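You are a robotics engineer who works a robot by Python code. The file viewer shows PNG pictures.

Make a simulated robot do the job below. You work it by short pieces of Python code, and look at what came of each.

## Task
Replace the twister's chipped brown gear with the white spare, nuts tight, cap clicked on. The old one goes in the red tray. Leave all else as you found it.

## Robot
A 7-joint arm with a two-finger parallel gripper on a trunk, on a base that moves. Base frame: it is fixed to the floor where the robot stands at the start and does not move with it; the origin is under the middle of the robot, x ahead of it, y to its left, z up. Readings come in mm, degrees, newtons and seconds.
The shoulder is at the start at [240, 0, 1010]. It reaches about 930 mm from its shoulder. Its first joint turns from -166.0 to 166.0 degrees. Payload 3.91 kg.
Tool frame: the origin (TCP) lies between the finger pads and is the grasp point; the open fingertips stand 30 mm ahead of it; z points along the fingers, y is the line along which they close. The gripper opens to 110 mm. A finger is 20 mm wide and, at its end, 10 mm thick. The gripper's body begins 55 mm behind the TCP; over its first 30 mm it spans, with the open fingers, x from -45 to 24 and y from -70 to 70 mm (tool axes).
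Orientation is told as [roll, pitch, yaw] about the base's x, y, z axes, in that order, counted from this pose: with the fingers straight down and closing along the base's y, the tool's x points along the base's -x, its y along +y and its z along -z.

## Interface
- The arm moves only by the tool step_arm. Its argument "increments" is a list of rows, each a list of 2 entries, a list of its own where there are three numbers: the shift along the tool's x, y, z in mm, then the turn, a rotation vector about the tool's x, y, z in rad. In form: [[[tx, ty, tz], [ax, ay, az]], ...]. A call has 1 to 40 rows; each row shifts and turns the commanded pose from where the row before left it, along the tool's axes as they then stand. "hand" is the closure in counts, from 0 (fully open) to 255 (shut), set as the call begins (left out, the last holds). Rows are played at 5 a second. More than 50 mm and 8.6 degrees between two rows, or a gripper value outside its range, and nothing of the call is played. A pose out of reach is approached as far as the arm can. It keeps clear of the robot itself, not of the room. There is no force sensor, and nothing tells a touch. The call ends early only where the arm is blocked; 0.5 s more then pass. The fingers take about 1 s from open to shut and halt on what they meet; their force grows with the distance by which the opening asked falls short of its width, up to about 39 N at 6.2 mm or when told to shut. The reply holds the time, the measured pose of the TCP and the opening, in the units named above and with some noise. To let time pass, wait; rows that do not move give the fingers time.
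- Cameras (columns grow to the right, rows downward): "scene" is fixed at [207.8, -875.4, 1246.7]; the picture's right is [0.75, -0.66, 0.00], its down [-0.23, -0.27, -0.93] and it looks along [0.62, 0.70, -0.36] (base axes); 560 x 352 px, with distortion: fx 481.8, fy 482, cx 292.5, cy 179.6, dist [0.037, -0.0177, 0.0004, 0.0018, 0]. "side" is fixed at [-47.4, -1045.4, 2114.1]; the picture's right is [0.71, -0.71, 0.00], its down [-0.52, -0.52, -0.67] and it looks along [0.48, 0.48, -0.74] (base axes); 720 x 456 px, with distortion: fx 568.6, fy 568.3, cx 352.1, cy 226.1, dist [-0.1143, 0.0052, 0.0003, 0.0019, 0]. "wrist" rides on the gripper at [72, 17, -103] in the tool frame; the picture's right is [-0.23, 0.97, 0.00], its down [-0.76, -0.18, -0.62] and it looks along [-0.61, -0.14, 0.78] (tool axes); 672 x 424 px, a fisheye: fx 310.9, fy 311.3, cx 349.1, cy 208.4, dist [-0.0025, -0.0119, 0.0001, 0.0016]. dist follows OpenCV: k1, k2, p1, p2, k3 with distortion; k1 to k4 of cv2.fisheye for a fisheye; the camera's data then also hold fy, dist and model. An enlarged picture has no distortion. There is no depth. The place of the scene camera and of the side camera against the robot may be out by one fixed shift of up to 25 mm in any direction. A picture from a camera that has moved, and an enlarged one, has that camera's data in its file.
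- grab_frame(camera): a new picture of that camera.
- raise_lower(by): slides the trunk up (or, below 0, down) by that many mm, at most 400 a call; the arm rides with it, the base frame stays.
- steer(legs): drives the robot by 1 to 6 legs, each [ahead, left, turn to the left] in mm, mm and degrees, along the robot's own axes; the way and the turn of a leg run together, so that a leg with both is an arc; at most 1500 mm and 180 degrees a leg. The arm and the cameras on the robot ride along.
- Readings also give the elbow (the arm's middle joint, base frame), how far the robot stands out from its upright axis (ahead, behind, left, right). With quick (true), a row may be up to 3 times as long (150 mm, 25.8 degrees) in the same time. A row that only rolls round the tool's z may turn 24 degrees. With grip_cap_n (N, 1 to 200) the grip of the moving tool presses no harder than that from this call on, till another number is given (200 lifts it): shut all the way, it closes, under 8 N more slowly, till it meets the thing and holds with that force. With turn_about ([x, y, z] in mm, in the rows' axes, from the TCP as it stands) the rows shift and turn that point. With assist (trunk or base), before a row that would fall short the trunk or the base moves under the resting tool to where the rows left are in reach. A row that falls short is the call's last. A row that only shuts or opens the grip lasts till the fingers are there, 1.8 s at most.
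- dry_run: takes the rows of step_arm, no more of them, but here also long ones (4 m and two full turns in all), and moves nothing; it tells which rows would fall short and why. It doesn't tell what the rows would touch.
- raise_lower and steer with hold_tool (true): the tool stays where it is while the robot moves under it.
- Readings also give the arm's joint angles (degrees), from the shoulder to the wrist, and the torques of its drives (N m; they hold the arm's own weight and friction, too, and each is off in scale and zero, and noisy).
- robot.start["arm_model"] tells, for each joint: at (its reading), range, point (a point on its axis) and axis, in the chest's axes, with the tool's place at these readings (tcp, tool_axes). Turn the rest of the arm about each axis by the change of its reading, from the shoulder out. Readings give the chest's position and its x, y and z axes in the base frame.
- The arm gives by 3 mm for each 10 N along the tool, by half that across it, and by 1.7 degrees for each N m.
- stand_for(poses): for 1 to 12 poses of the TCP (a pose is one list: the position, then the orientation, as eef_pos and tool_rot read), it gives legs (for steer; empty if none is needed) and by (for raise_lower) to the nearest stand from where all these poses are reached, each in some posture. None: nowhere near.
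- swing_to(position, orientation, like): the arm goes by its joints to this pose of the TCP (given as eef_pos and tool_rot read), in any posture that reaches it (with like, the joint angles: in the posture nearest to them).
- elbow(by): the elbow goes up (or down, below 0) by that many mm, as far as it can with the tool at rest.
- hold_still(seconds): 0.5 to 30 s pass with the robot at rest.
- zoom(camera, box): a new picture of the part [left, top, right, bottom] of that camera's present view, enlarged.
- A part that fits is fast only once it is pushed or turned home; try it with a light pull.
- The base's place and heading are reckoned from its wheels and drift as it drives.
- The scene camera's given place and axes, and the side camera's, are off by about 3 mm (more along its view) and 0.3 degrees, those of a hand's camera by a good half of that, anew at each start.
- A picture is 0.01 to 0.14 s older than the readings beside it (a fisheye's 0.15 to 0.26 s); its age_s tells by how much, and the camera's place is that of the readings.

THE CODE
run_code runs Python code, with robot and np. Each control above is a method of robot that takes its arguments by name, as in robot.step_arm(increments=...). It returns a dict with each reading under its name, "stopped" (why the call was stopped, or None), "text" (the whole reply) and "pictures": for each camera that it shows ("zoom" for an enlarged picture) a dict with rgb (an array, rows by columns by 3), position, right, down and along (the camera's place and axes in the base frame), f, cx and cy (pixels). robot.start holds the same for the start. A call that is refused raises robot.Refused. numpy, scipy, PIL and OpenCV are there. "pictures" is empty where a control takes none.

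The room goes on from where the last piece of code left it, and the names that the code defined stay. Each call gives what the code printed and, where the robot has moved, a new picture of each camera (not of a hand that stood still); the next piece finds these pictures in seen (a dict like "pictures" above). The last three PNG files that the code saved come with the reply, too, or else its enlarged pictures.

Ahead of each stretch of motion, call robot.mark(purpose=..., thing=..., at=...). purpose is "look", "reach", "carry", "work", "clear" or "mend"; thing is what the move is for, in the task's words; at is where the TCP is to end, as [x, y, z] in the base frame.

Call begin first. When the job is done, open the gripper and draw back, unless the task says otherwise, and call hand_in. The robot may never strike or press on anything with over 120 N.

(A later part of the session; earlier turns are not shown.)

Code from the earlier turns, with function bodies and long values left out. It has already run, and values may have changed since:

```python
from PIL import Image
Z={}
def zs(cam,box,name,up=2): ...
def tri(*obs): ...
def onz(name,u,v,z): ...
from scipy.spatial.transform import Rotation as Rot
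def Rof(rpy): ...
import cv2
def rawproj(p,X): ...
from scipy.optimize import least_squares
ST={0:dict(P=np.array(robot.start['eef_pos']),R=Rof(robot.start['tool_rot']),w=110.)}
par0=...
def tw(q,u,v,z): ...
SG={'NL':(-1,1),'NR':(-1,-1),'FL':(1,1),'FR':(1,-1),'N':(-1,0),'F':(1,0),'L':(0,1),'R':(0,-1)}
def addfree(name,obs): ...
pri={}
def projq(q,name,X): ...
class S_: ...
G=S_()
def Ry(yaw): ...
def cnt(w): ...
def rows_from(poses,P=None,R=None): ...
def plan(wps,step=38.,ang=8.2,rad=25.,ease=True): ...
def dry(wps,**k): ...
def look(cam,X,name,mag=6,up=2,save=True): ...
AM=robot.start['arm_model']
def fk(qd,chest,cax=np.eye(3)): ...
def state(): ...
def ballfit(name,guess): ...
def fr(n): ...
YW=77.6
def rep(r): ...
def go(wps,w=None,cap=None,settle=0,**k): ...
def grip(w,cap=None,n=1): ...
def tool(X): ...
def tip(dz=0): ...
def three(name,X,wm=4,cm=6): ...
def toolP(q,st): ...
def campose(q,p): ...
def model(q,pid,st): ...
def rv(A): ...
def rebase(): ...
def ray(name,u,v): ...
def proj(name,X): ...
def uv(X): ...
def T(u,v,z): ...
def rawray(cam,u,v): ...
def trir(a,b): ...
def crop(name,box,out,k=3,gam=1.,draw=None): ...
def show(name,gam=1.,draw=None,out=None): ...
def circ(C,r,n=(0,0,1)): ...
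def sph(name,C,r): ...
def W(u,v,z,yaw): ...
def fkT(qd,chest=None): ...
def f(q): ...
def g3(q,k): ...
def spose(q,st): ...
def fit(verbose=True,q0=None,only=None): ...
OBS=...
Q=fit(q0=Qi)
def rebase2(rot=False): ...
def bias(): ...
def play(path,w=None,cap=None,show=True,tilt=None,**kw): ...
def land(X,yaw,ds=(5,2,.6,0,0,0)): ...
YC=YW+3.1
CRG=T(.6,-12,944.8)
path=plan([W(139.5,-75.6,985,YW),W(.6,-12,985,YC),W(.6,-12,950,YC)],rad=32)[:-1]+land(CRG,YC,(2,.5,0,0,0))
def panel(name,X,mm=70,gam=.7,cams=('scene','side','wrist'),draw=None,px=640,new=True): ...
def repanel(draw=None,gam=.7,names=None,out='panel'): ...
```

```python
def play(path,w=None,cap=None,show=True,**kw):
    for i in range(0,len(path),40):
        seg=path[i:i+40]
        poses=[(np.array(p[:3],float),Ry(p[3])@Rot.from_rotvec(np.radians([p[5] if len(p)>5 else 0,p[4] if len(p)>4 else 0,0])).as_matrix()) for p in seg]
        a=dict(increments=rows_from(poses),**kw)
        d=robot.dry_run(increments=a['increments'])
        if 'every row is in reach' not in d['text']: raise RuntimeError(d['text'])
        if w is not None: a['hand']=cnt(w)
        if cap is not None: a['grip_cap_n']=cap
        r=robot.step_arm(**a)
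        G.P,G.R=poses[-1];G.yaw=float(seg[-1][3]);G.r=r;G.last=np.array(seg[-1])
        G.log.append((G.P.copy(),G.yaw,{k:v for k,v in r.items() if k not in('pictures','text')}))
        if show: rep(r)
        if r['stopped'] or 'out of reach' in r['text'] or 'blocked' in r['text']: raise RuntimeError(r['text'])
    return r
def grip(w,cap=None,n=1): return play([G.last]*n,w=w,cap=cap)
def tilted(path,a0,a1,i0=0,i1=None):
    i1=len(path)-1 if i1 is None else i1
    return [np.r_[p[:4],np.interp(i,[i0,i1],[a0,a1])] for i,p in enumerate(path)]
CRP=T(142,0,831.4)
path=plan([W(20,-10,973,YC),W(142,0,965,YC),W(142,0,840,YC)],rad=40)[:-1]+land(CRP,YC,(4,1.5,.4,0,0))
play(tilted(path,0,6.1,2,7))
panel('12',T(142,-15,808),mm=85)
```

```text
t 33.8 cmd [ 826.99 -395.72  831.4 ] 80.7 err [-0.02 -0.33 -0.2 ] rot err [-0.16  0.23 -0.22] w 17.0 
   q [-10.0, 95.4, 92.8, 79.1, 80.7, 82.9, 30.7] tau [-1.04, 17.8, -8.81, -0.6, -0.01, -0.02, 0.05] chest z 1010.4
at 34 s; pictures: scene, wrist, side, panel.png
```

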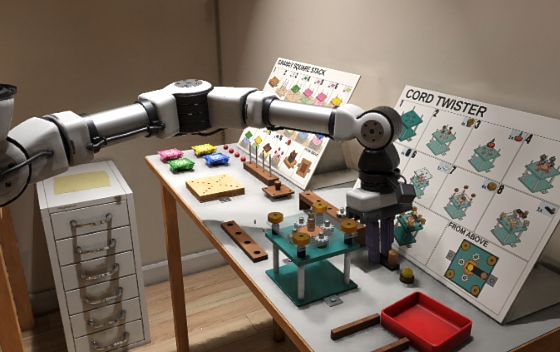

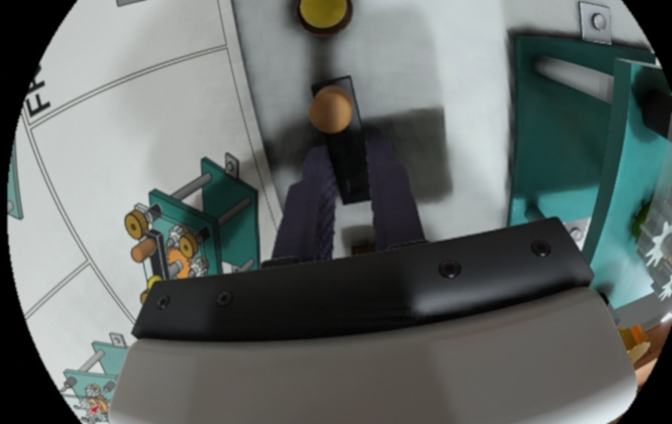

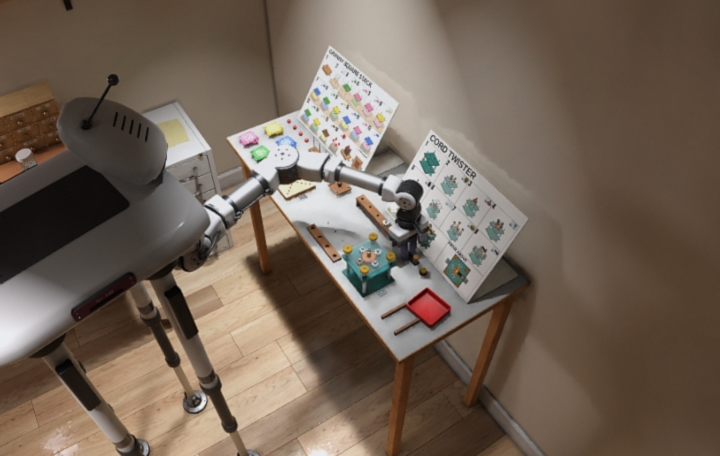

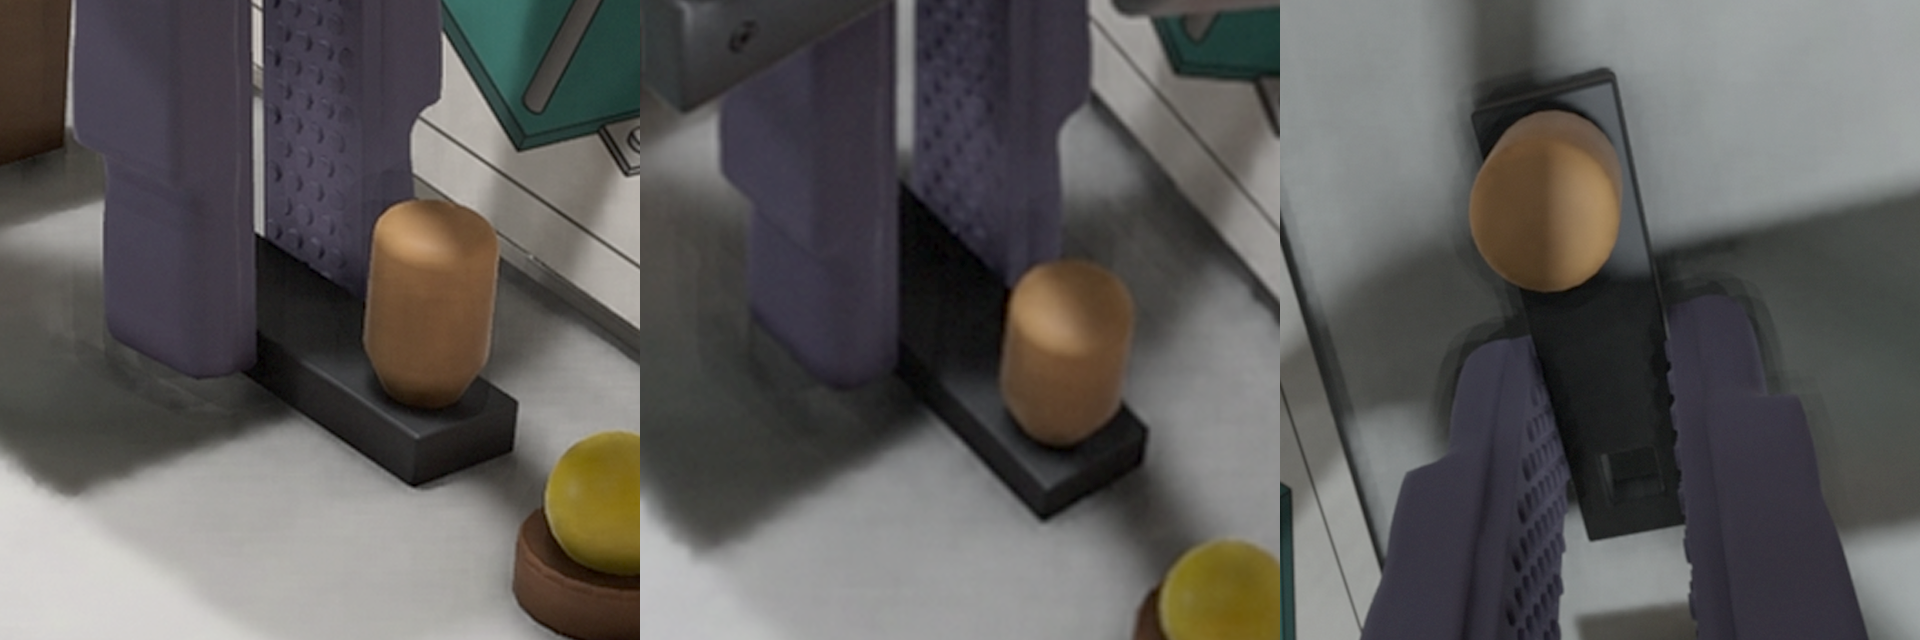

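```python
NUT={k:T(SG[k][0]*42.05,SG[k][1]*42.05,930.8) for k in('NL','NR','FL','FR')}
robot.mark(purpose='clear',thing='crank',at=list(T(142,0,960)))
grip(34)
robot.mark(purpose='reach',thing='nut',at=list(NUT['FL']))
Y0=-62
p1=tilted(plan([W(142,0,955,YC)])[:-2],6.1,0)
def plan_from(start,wps,**k):
    P,y=G.P,G.yaw;G.P=np.array(start[:3]);G.yaw=start[3]
    try: return plan(wps,**k)
    finally: G.P,G.yaw=P,y
path=plan([W(142,0,925,YC),W(135,4,968,60),W(42.05,42.05,965,Y0+15),W(42.05,42.05,938,Y0)],rad=22,ang=22)[:-1]+land(NUT['FL'],Y0,(3,.8,0,0,0))
path=tilted(path,6.1,0,0,2)
print(np.array([np.r_[uv(p[:3]),p[3:]] for p in path]))
try:
    play(path);panel('13',NUT['FL']-[0,0,25],mm=70)
    print([l for l in G.r['text'].split('\n') if 'allow' in l])
except robot.Refused as e: print('refused',e)
```

```text
t 34.6 cmd [ 826.99 -395.72  831.4 ] 80.7 err [-0.12  0.37  0.2 ] rot err [ 0.  -0.  -0.1] w 34.3 
   q [-9.9, 95.5, 93.0, 79.2, 81.1, 82.9, 30.5] tau [-0.03, 18.58, -8.57, -0.16, -0.12, 0.04, -0.02] chest z 1010.4
[[142.     0.   844.51  80.7    6.1 ]
 [142.     0.   870.72  80.7    3.05]
 [141.95   0.03 908.16  80.56   0.  ]
 [138.68   1.89 945.37  70.89   0.  ]
 [125.58   7.8  965.74  49.73   0.  ]
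 [107.25  15.36 967.1   28.05   0.  ]
 [ 88.41  23.07 966.5    6.37   0.  ]
 [ 69.58  30.78 965.89 -15.31   0.  ]
 [ 51.39  38.23 963.97 -36.98   0.  ]
 [ 42.31  41.94 955.18 -52.16   0.  ]
 [ 42.05  42.05 942.49 -59.5    0.  ]
 [ 42.05  42.05 933.8  -62.     0.  ]
 [ 42.05  42.05 931.6  -62.     0.  ]
 [ 42.05  42.05 930.8  -62.     0.  ]
 [ 42.05  42.05 930.8  -62.     0.  ]
 [ 42.05  42.05 930.8  -62.     0.  ]]
refused row 4 steps farther than a row can; nothing moved
at 35 s; pictures: scene, wrist, side
```

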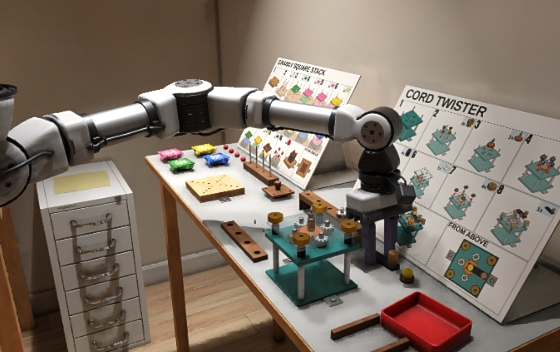

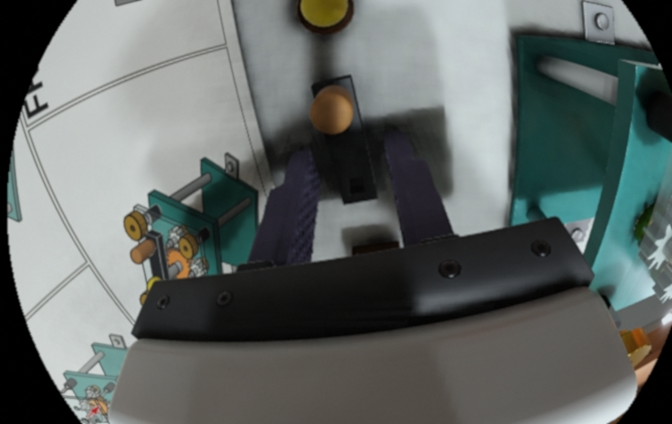

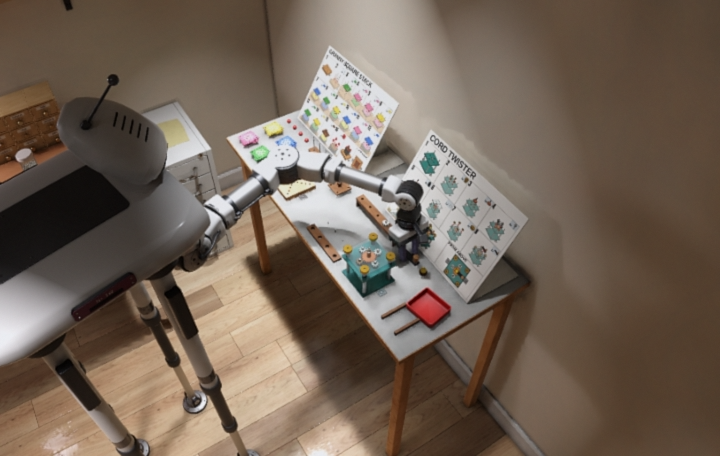

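```python
path=plan([W(142,0,915,YC),W(138,2,965,60),W(42.05,42.05,965,Y0+22),W(42.05,42.05,936,Y0)],rad=22,ang=8.2)[:-1]+land(NUT['FL'],Y0,(2,.5,0,0,0))
path=tilted(path,6.1,0,0,2)
play(path);panel('13',NUT['FL']-[0,0,25],mm=70)
print([l for l in G.r['text'].split('\n') if 'allow' in l])
look('wrist',T(0,0,895),'w13t',mag=2.2)
```

```text
t 40.1 cmd [ 738.39 -333.21  930.8 ] -62.0 err [0.28 1.15 0.9 ] rot err [0.  0.  0.1] w 34.3 
   q [-20.4, 99.1, 79.0, 100.6, 79.0, 98.9, 159.9] tau [-0.43, 15.24, -8.88, -0.82, 0.03, 0.16, 0.0] chest z 1009.7
["joints allow a turn about the tool's z of: [10.0, -340.0]"]
at 40 s; pictures: scene, wrist, side, panel.png, w13t.png
```

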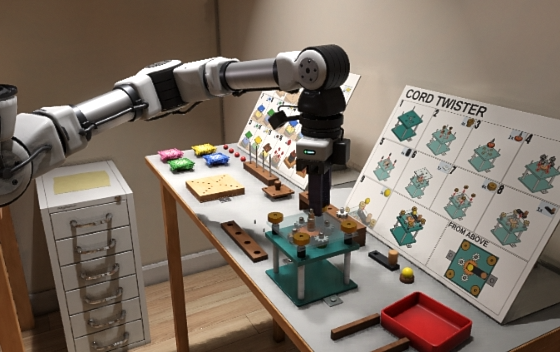

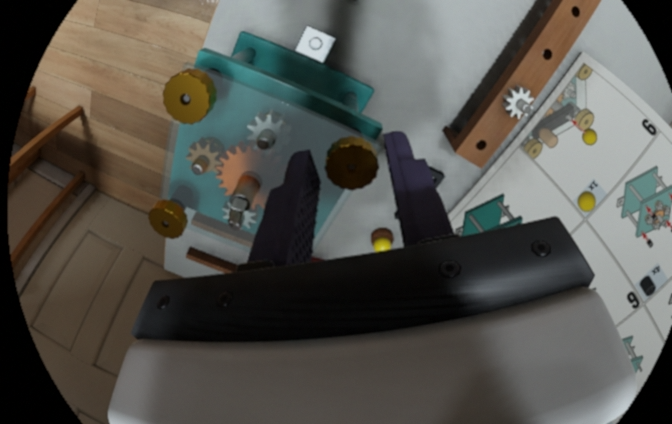

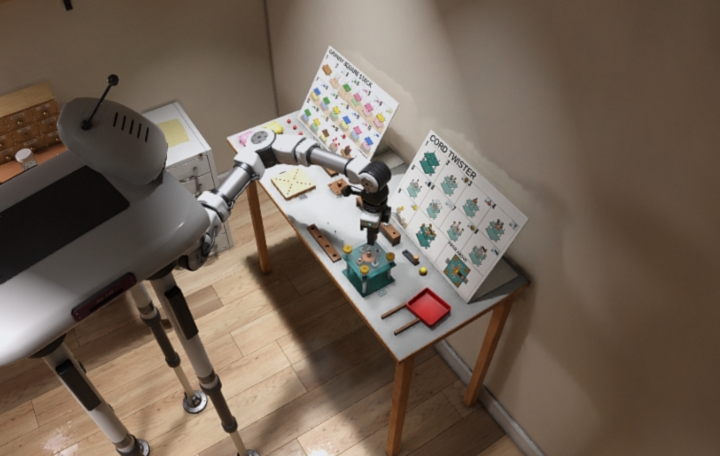

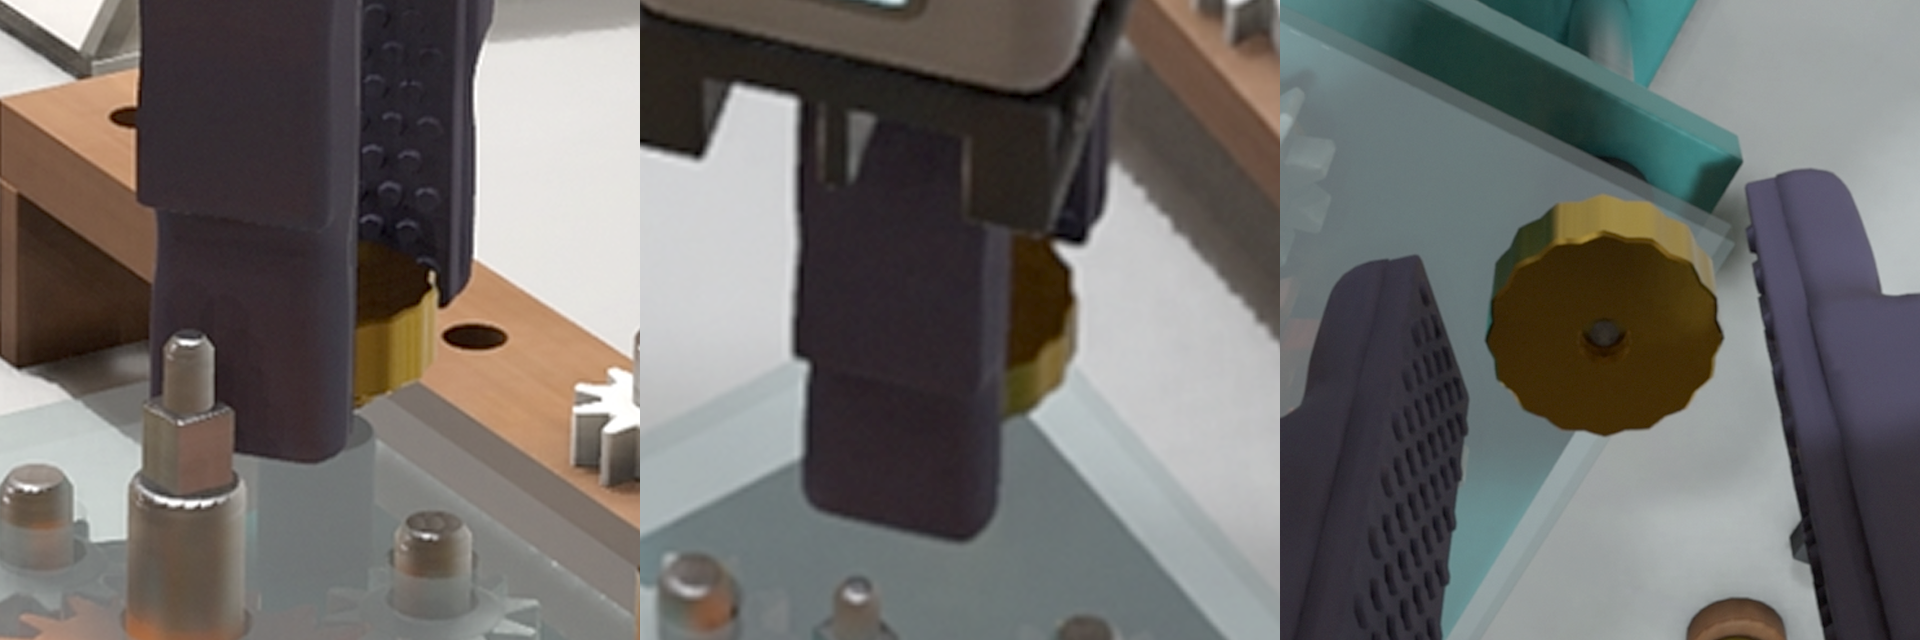

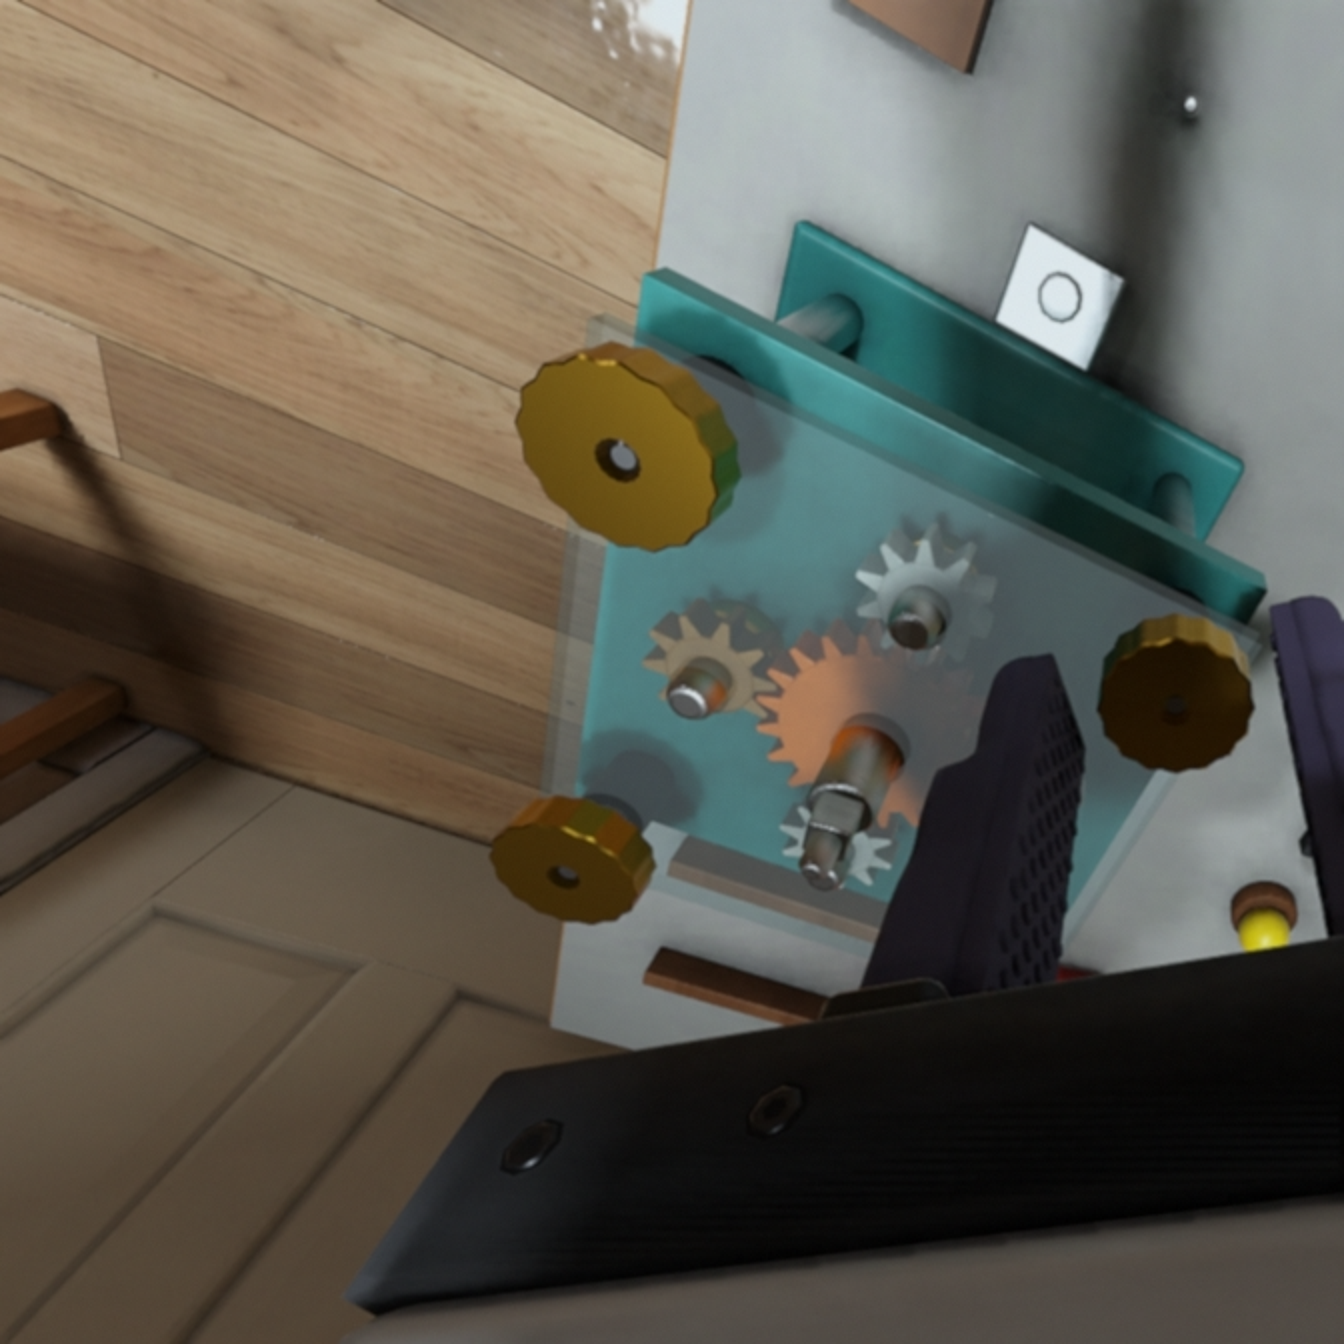

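```python
import inspect
def fit(verbose=True,q0=None):
    sts=sorted({Z[o[0]]['st'] for o in OBS if Z[o[0]]['cam']=='wrist' or o[3].startswith('tip')})
    for st in sts:
        for i in range(6): par0.setdefault(f'P{st}_{i}',0.)
    keys=list(par0);q0=q0 or {}
    def res(x):
        q=dict(zip(keys,x));o=[];cp={}
        for n,u,v,pid in OBS:
            p=Z[n];k=(p['cam'],p['st'] if p['cam']=='wrist' else 0)
            if k not in cp: cp[k]=campose(q,p)
            C,M=cp[k];r=(model(q,pid,p['st'])-C)@M;up=p['up']
            sg=max(1.,up*.6*p.get('sig',1))*(2.5 if pid.startswith('tip') and p['cam']=='wrist' else 1.5 if pid.startswith('tip') else 1)*(1.5 if n in('w0','w_f0','c1','s1') else 1)
            if pid[:4] in('gear','nut:') and p['cam']=='wrist': sg*=2
            o+=[((p['cx']+p['f']*r[0]/r[2]+.5)*up-.5-u)/sg,((p['cy']+p['f']*r[1]/r[2]+.5)*up-.5-v)/sg]
        cg=np.array([q['cg0'],q['cg1'],q['cg2']])
        for st in sts:
            S=ST[st];P,R=spose(q,st)
            if st<8:
                o+=list((P-S['P'])/.8)+list((P+R@cg-S['C'])/.8)+list((P-S['Pc']-[q['ox'],q['oy'],q['oz']])/S.get('sc',.4))
                o+=list(rv(R@S['Rc'].T)/.15)+list(rv(R@S['R'].T)/.15)
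            else:
                d=np.array([q['d2_0'],q['d2_1'],0])
                o+=list((P-S['P']-d)/.8)+list((P+R@cg-S['C']-d)/.8)+list((P-S['Pc']-g3(q,'o2'))/S.get('sc',.4))
                o+=list((rv(R@S['Rc'].T)-g3(q,'r2'))/(.1*S.get('sc',.4)/.4))+list(rv(R@S['R'].T)/[.15,.15,.6])
        o+=[q[k]/s for k,s in pri.items()]+[(q['tipx']-9.8)/.4,(q['tipz']-30)/.3,(q['tipy']-.5)/.5]+list((cg-[72,17,-103])/.3)
        return np.array(o)
    s=least_squares(res,[q0.get(k,par0[k]) for k in keys],loss='soft_l1',f_scale=1.5,x_scale='jac',ftol=1e-4)
    q=dict(zip(keys,s.x))
    if verbose:
        print({k:round(float(q[k]),2) for k in keys if k[:2] in('cx','cy','ya','s','zn','zl','wr','ti','o2','r2','d2')})
        for st in sts: 
            if st>=8: print(st,'pose-cmd',np.array([q[f'P{st}_{i}'] for i in range(6)]))
        r=s.fun
        for i,o in enumerate(OBS):
            if np.hypot(*r[2*i:2*i+2])>3: print(o,r[2*i:2*i+2])
    return q
OBS+=[('w13t',618,459,'nut:NL'),('w13t',564,876,'nut:NR'),('w13',324,338,'nut:FL'),('w13t',686,701,'gear:N'),('w13t',910,631,'gear:L'),
('w13t',642,275,'plt:NL'),('w13t',666,268,'plb:NL'),('w13',462,161,'plt:FL'),('w13',457,136,'plb:FL'),('w13t',590,319,'lidt:NL'),('w13',454,245,'lidt:FL'),
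('w13',466,186,'tip:1:1'),('w13',140,256,'tip:1:-1'),('w13',189,397,'tip:-1:-1'),('c13',445,307,'tip:-1:1'),
('w10',816,1060,'gear:L'),('w10',845,1320,'free:pin3'),('c10',550,443,'tip:1:1'),('s10',735,525,'tip:1:1'),('s10',848,457,'tip:1:-1')]
Q=fit(q0=Q)
print('nut top in tool',tool(model(Q,'nut:FL',0)),tool(onz('w13',324,338,Q['znut'])))
```

```text
{'cx': 688.32, 'cy': -365.21, 'yaw': -12.43, 's': 42.08, 'znut': 910.48, 'zlt': 897.26, 'zlb': 892.65, 'cyaw': -0.21, 'tipx': 9.64, 'tipz': 30.0, 'wrist_t0': -1.05, 'wrist_r0': -0.0, 'wrist_t1': -0.78, 'wrist_r1': -0.1, 'wrist_t2': -1.01, 'wrist_r2': 0.16, 'tipy': 0.96, 'o2_0': -0.06, 'o2_1': -0.15, 'o2_2': -0.0, 'r2_0': -0.01, 'r2_1': 0.07, 'r2_2': 0.05, 'd2_0': 1.11, 'd2_1': -1.81}
8 pose-cmd [-0.06 -0.17  0.04  0.03  0.1   0.04]
10 pose-cmd [ 0.17 -0.28 -0.47 -0.05  0.08  0.03]
13 pose-cmd [-0.3   0.01  0.39  0.    0.04  0.07]
('w5', 11, 178, 'nut:FR') [-3.1   0.05]
nut top in tool [-0.14  0.36 20.71] [ 0.14  0.51 20.71]
at 40 s; pictures: none, as the robot has not moved
```

```python
robot.mark(purpose='work',thing='nut',at=list(NUT['FL']+[0,0,2]))
grip(0,cap=200)
def turn(yaw,dz=0,rate=23.,settle=1,w=None,cap=None,show=True):
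    d=yaw-G.yaw;L=abs(d)/rate
    wts=np.r_[.3,.65,np.ones(max(0,int(np.ceil(L-1.9)))),.65,.3] if L>1 else np.array([.6,.4])
    t=np.cumsum(wts)/wts.sum()
    path=[np.r_[G.P+[0,0,dz*x],G.yaw+d*x] for x in t];path+=[path[-1]]*settle
    return play(path,w=w,cap=cap,show=show)
turn(Y0+3)
turn(Y0+12)
try:
    turn(Y0+140,dz=.5)
except robot.Refused as e: print('refused',e)
panel('14',NUT['FL']-[0,0,25],mm=60)
```

```text
t 40.9 cmd [ 738.39 -333.21  930.8 ] -62.0 err [0.52 1.   0.9 ] rot err [-0.09 -0.05  0.2 ] w 23.6 
   q [-20.4, 99.1, 79.0, 100.5, 79.0, 98.9, 159.9] tau [0.04, 15.35, -8.94, -0.38, -0.25, 0.05, 0.02] chest z 1009.7
t 41.6 cmd [ 738.39 -333.21  930.8 ] -59.0 err [0.52 0.9  0.9 ] rot err [-0.14  0.03 -0.1 ] w 23.5 
   q [-20.4, 99.2, 79.2, 100.5, 78.9, 98.7, 157.3] tau [-0.37, 15.72, -8.7, -0.87, -0.1, 0.06, -0.11] chest z 1009.7
t 42.3 cmd [ 738.39 -333.21  930.8 ] -50.0 err [0.52 0.9  0.9 ] rot err [-0.08 -0.06 -0.3 ] w 23.5 
   q [-20.5, 99.7, 79.6, 100.5, 78.5, 98.2, 148.5] tau [-0.49, 15.1, -7.75, -0.78, -0.01, 0.11, -0.06] chest z 1009.8
t 44.3 cmd [ 738.39 -333.21  931.3 ] 78.0 err [0.62 0.5  0.7 ] rot err [ 0.1  -0.02  0.3 ] w 23.5 
   q [-21.6, 110.4, 88.3, 100.4, 69.7, 88.0, 22.8] tau [-0.53, 14.79, -7.86, -1.5, -0.64, 0.57, 0.04] chest z 1010.8
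at 44 s; pictures: scene, wrist, side, panel.png
```

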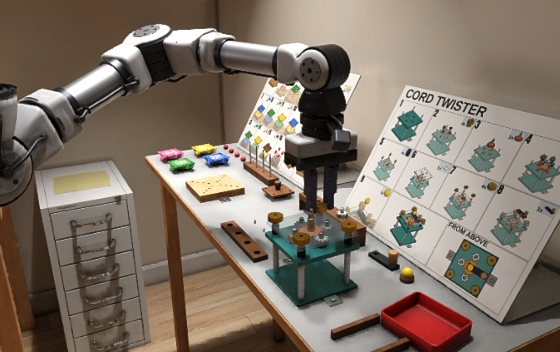

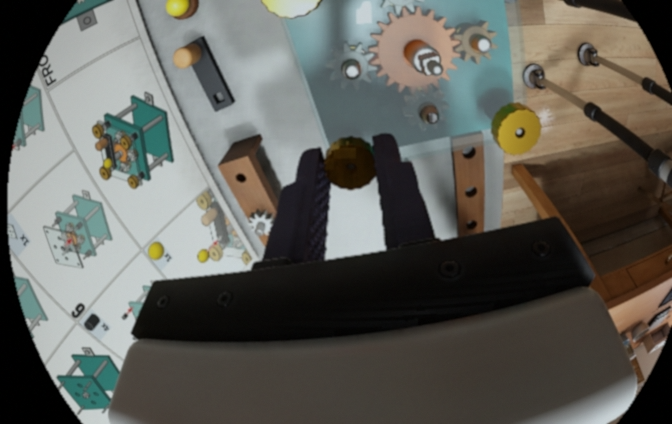

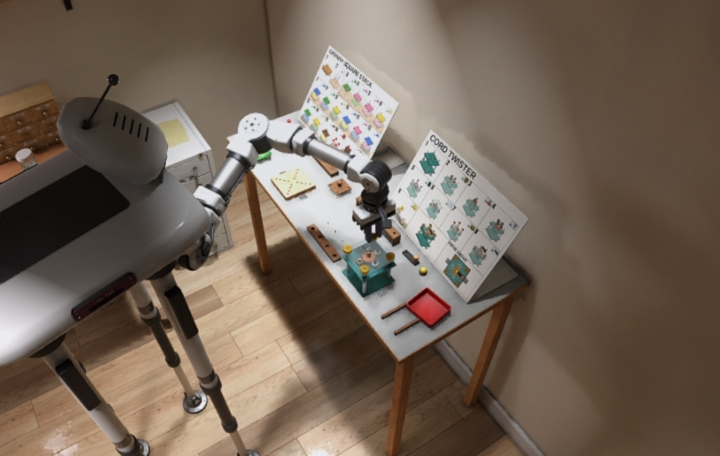

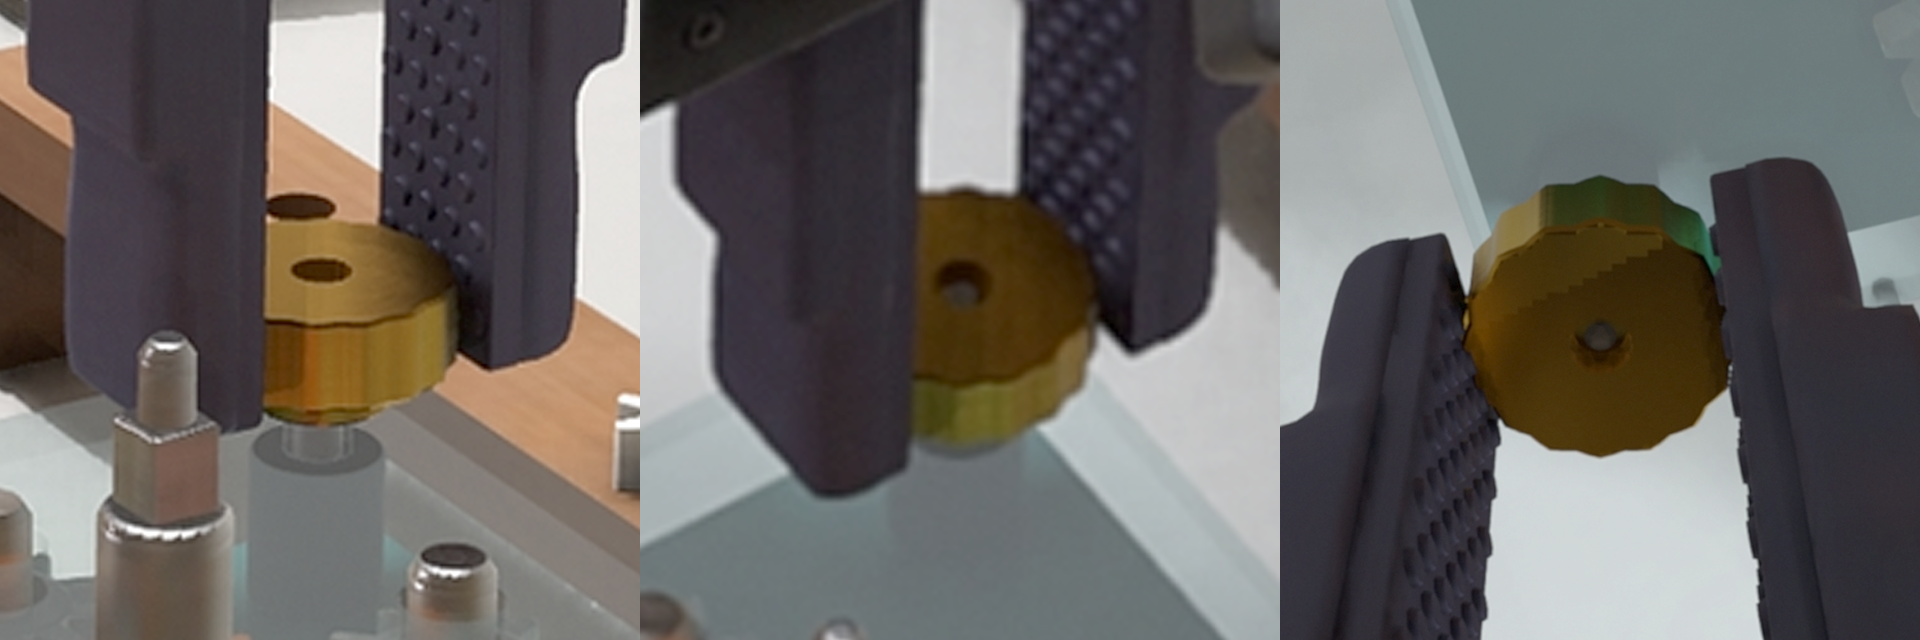

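```python
def zat(name,u,v,XY):
    C,d=ray(name,u,v);t=((np.array(XY[:2])-C[:2])@d[:2])/(d[:2]@d[:2]);X=C+t*d;return round(X[2],2),round(float(np.cross(d[:2]/np.linalg.norm(d[:2]),X[:2]-XY[:2])),2)
print(zat('c14',321,270,NUT['FL']),zat('k2',425,89,NUT['FL']),zat('s14',323,285,NUT['FL']),zat('k3',793,126,NUT['FL']))
print(tool(onz('w14',322,347,911.3)))
```

```text
(np.float64(910.85), -0.01) (np.float64(910.53), -0.02) (np.float64(910.77), -0.2) (np.float64(910.57), 0.1)
[ 0.16  0.25 20.  ]
at 44 s; pictures: none, as the robot has not moved
```

```python
turn(258,dz=1.6,settle=2)
print([l for l in G.r['text'].split('\n') if 'allow' in l])
panel('15',NUT['FL']-[0,0,25],mm=60)
```

```text
t 47.3 cmd [ 738.39 -333.21  932.9 ] 258.0 err [ 0.02  0.5  -1.1 ] rot err [-0.08  0.12 -0.1 ] w 23.5 
   q [-21.7, 112.9, 90.1, 100.4, 67.4, 85.8, -155.8] tau [-1.06, 16.5, -10.7, -3.34, 0.17, -0.01, 0.03] chest z 1009.6
["joints allow a turn about the tool's z of: [330.0, -20.0]"]
at 47 s; pictures: scene, wrist, side, panel.png
```

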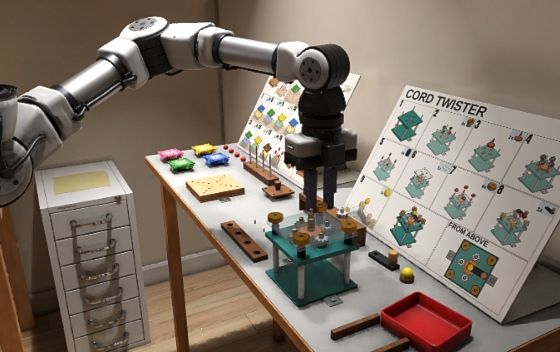

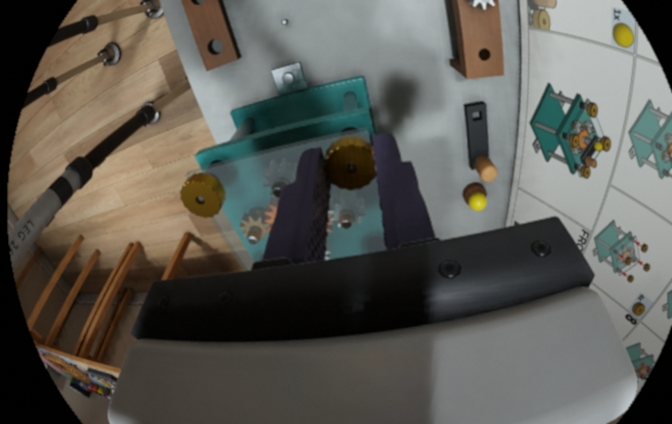

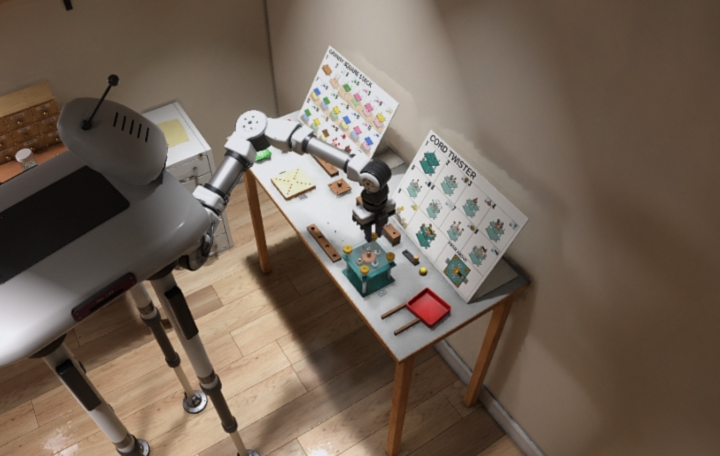

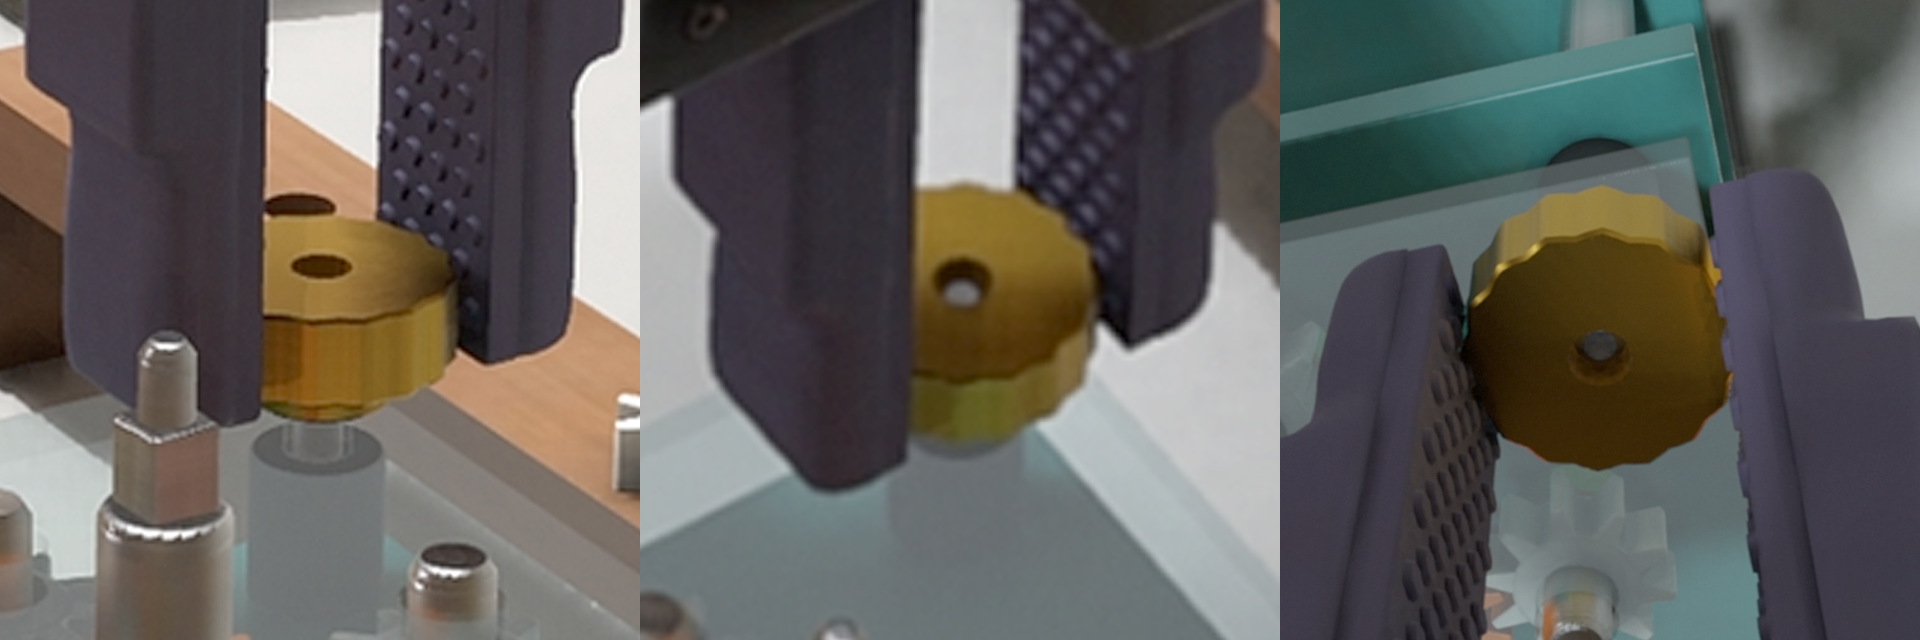

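```python
def chain(qd):
    Tm=np.eye(4);ax_=[];pt_=[]
    for a,a0,pt,ax in zip(qd,AM['at'],AM['point'],AM['axis']):
        ax=np.array(ax)/np.linalg.norm(ax);ax_.append(Tm[:3,:3]@ax);pt_.append(Tm[:3,:3]@pt+Tm[:3,3])
        Rr=Rot.from_rotvec(ax*np.radians(a-a0)).as_matrix()
        A=np.eye(4);A[:3,:3]=Rr;A[:3,3]=np.array(pt)-Rr@pt;Tm=Tm@A
    return np.array(ax_),np.array(pt_)/1000,(Tm[:3,:3]@AM['tcp']+Tm[:3,3])/1000,Tm[:3,:3]@np.array(AM['tool_axes']).T
def feats(qd):
    ax,pt,tcp,R=chain(qd);up=np.array([0,0,1.]);F=[]
    for i in range(7):
        f=lambda X:ax[i]@np.cross(X-pt[i],up)
        F.append([f(pt[3]) if i<3 else 0,f(pt[5]) if i<5 else 0,ax[i]@np.cross(R[:,0]*.072,up),ax[i]@np.cross(R[:,2]*.1,up),1])
    return np.array(F)
def gfit():
    L=[l[2] for l in G.log]+[robot.start]
    X=np.array([feats(l['joint angles']) for l in L]);Y=np.array([l['joint torques'] for l in L])
    wt=np.array([3. if l['grip_width']>28 and l['grip_width']<100 else 1. for l in L]);G.gm=[]
    for i in range(7):
        o=least_squares(lambda b:np.r_[wt*(X[:,i]@b-Y[:,i])/.3,b[:2]/50,(b[2]-1)/2,(b[3]-10)/10],np.zeros(5),loss='cauchy');G.gm.append(o.x)
    G.gm=np.array(G.gm)
def force(r=None):
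    """force that the hand puts on the world, N, base axes; and the wrist's torque"""
    r=r or G.r;qd=r['joint angles'];ax,pt,tcp,R=chain(qd);tp=tcp+R[:,2]*.025
    d=np.array(r['joint torques'])-(feats(qd)*G.gm).sum(1)
    J=np.array([np.cross(ax[i],tp-pt[i]) for i in range(6)]);s=np.array([.3,.35,.3,.25,.08,.08])
    return np.linalg.lstsq(J/s[:,None],d[:6]/s,rcond=None)[0],d[6]
gfit();print(G.gm)
for l in G.log: print(np.round(l[0][2],1),l[2]['grip_width'],*force(l[2]))
def rep(r):
    e=np.array(r['eef_pos'])-bias()-G.P
    er=np.degrees(Rot.from_matrix(Rof(r['tool_rot'])@G.R.T).as_rotvec())
    G.e=e;G.er=er;G.F,G.tq=force(r)
    print('t',r['time_s'],'uvz',uv(G.P),round(G.yaw,1),'err',e,'rot',er,'w',r['grip_width'],'F',np.round(G.F,1),'tq %.2f'%G.tq,'q4,q7',r['joint angles'][3],r['joint angles'][6])
grip(31)
turn(-68,dz=-1.35)
grip(0)
turn(95,dz=1.7)
panel('16',NUT['FL']-[0,0,25],mm=60)
```

```text
[[  0.     0.     1.    10.    -0.48]
 [ 27.44  20.8    1.18   9.01  -0.96]
 [-11.76  23.12   0.04   5.86  -0.39]
 [  0.    20.8    0.68   9.86   0.5 ]
 [  0.    -0.04   0.84  12.47   0.05]
 [  0.     0.     0.47   7.57   0.11]
 [  0.     0.     1.01  10.     0.01]]
995.0 40.2 [ 0.16 -0.11  0.25] -0.016303900020913642
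952.6 29.9 [ 0.05 -0.13 -0.54] -0.016263404794768323
952.5 16.3 [-0.02 -0.04  0.17] 0.0037269240671557666
955.5 15.9 [ 1.05 -0.68  5.17] 0.02372227965048676
960.5 15.9 [ 0.02  0.01 -0.54] 0.023701108709525756
980.5 15.9 [0.12 0.03 0.41] 0.013674967187321713
838.9 15.9 [ 0.32 -0.08  0.38] -0.036290076255261136
958.0 15.9 [-0.21  0.49  0.01] 0.05377624378554344
838.9 15.9 [-0.07  0.16  0.36] 0.013351731090799533
838.1 15.9 [ 0.03  0.01 -0.27] 0.0034600373388298964
838.1 30.1 [0.07 0.08 0.01] 0.023460037338829894
944.8 30.1 [-0.05  0.14  0.27] 0.03338368783818656
944.8 17.0 [-0.03 -0.02  0.4 ] 0.023383785313750925
968.8 17.0 [ 0.17 -0.03  0.25] 0.013487477988054839
831.4 17.0 [ 0.42  0.09 -0.67] 0.043225097106884464
831.4 34.3 [-0.4  -0.11 -0.13] -0.026339877597956127
930.8 34.3 [-0.03  0.05  0.06] -0.0065602752933796825
930.8 23.6 [-1.17 -0.53  0.2 ] 0.013466279334559272
930.8 23.5 [-0.33 -0.27  0.24] -0.11648344055257456
930.8 23.5 [-0.01 -0.02 -2.04] -0.06646949868745043
931.3 23.5 [-2.93  1.74 -0.05] 0.033588372668054985
932.9 23.5 [ 0.65 -0.24  6.1 ] 0.023536911606538577
t 48.8 uvz [ 42.    42.04 932.9 ] 258.0 err [ 0.42 -0.4   0.4 ] rot [-0.06  0.22 -0.1 ] w 31.4 F [ 0.2 -0.4 -0.7] tq -0.01 q4,q7 100.3 -155.7
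t 52.6 uvz [ 42.    42.04 931.55] -68.0 err [-0.38 -0.4  -0.35] rot [ 0.02  0.22 -0.4 ] w 31.4 F [0.1 0.1 0.2] tq -0.04 q4,q7 100.4 166.3
t 53.1 uvz [ 42.    42.04 931.55] -68.0 err [ 0.02 -0.2  -0.45] rot [0.02 0.22 0.2 ] w 23.4 F [-1.8 -0.3  0. ] tq 0.05 q4,q7 100.4 165.9
t 55.5 uvz [ 42.    42.04 933.25] 95.0 err [ 0.12 -0.7  -1.65] rot [-0.3  -0.03  0.  ] w 23.2 F [-2.7  1.9  5.4] tq -0.01 q4,q7 100.6 5.4
at 55 s; pictures: scene, wrist, side, panel.png
```

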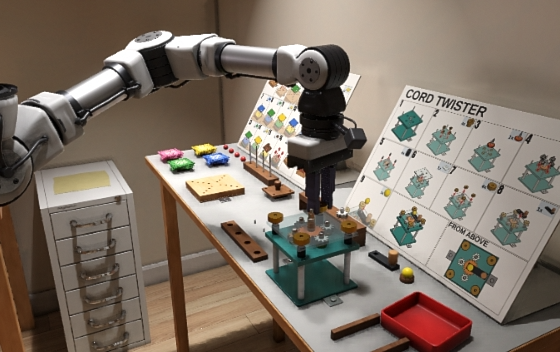

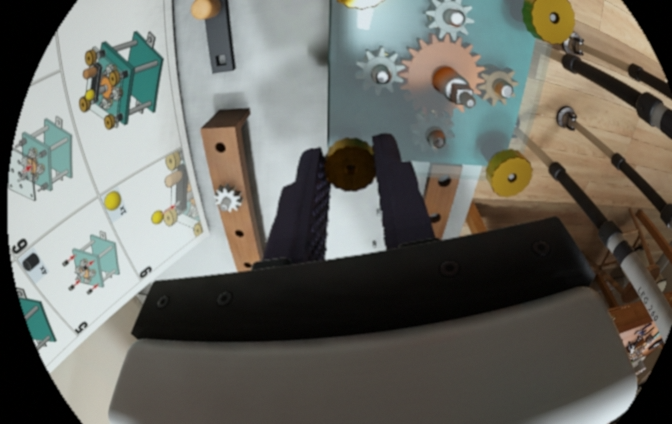

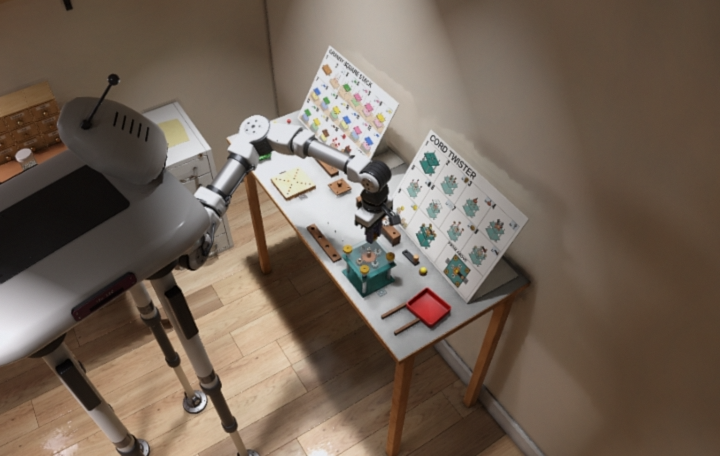

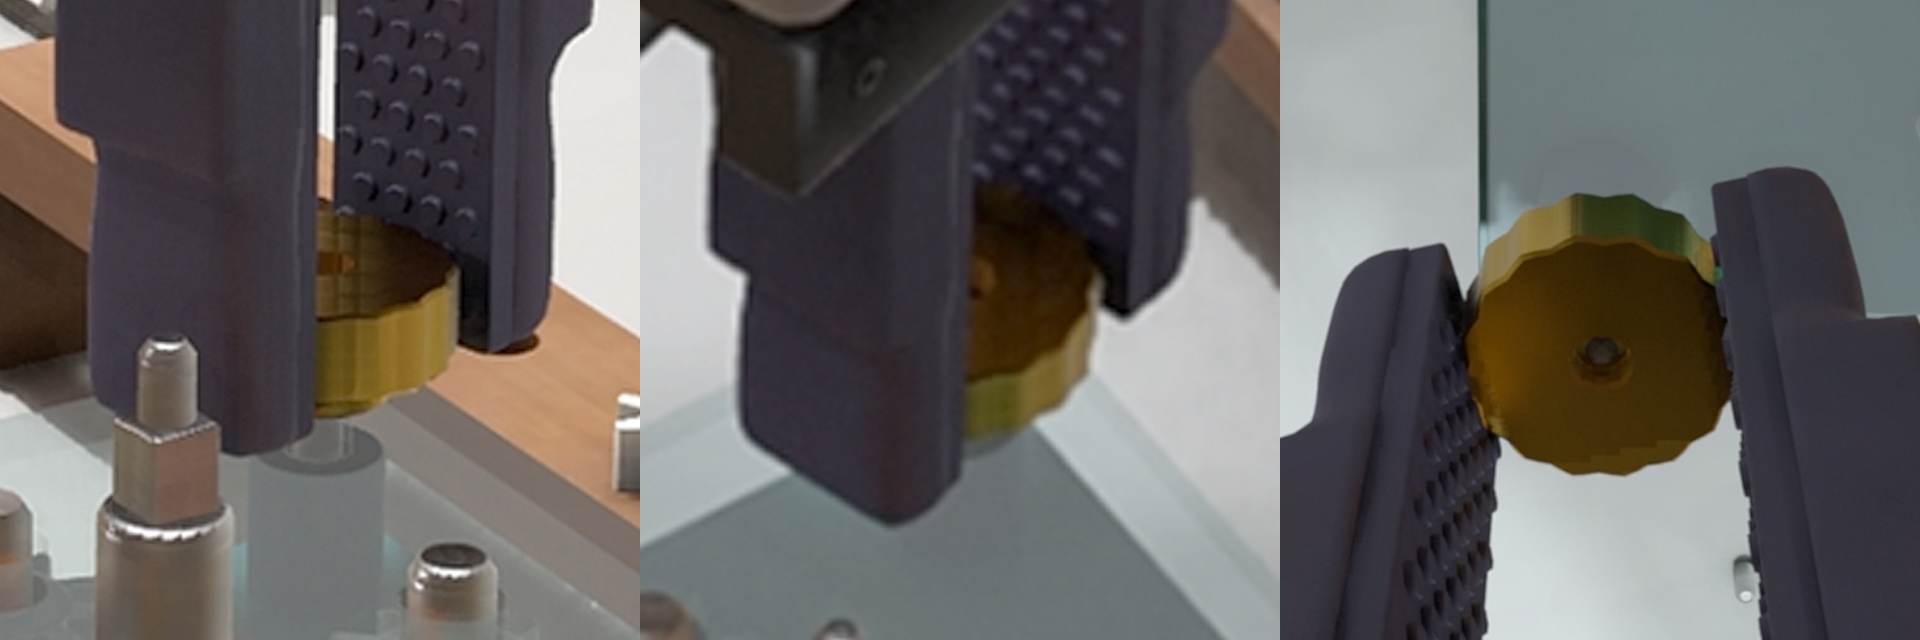

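```python
tot=483
turn(185,dz=.2);tot+=90
if G.F[2]>2.5: turn(268,dz=.2);tot+=83
print(tot)
panel('17',NUT['FL']-[0,0,25],mm=60)
```

```text
t 57.2 uvz [ 42.    42.04 933.45] 185.0 err [ 0.32 -0.4  -1.35] rot [ 0.02 -0.2   0.2 ] w 23.2 F [-2.4  1.9  5. ] tq -0.01 q4,q7 100.6 -83.8
t 58.7 uvz [ 42.    42.04 933.65] 268.0 err [ 0.02 -0.1  -1.35] rot [ 0.1 -0.  -0.3] w 23.2 F [ 0.5 -0.2  5.5] tq -0.01 q4,q7 100.4 -165.8
656
at 59 s; pictures: scene, wrist, side, panel.png
```

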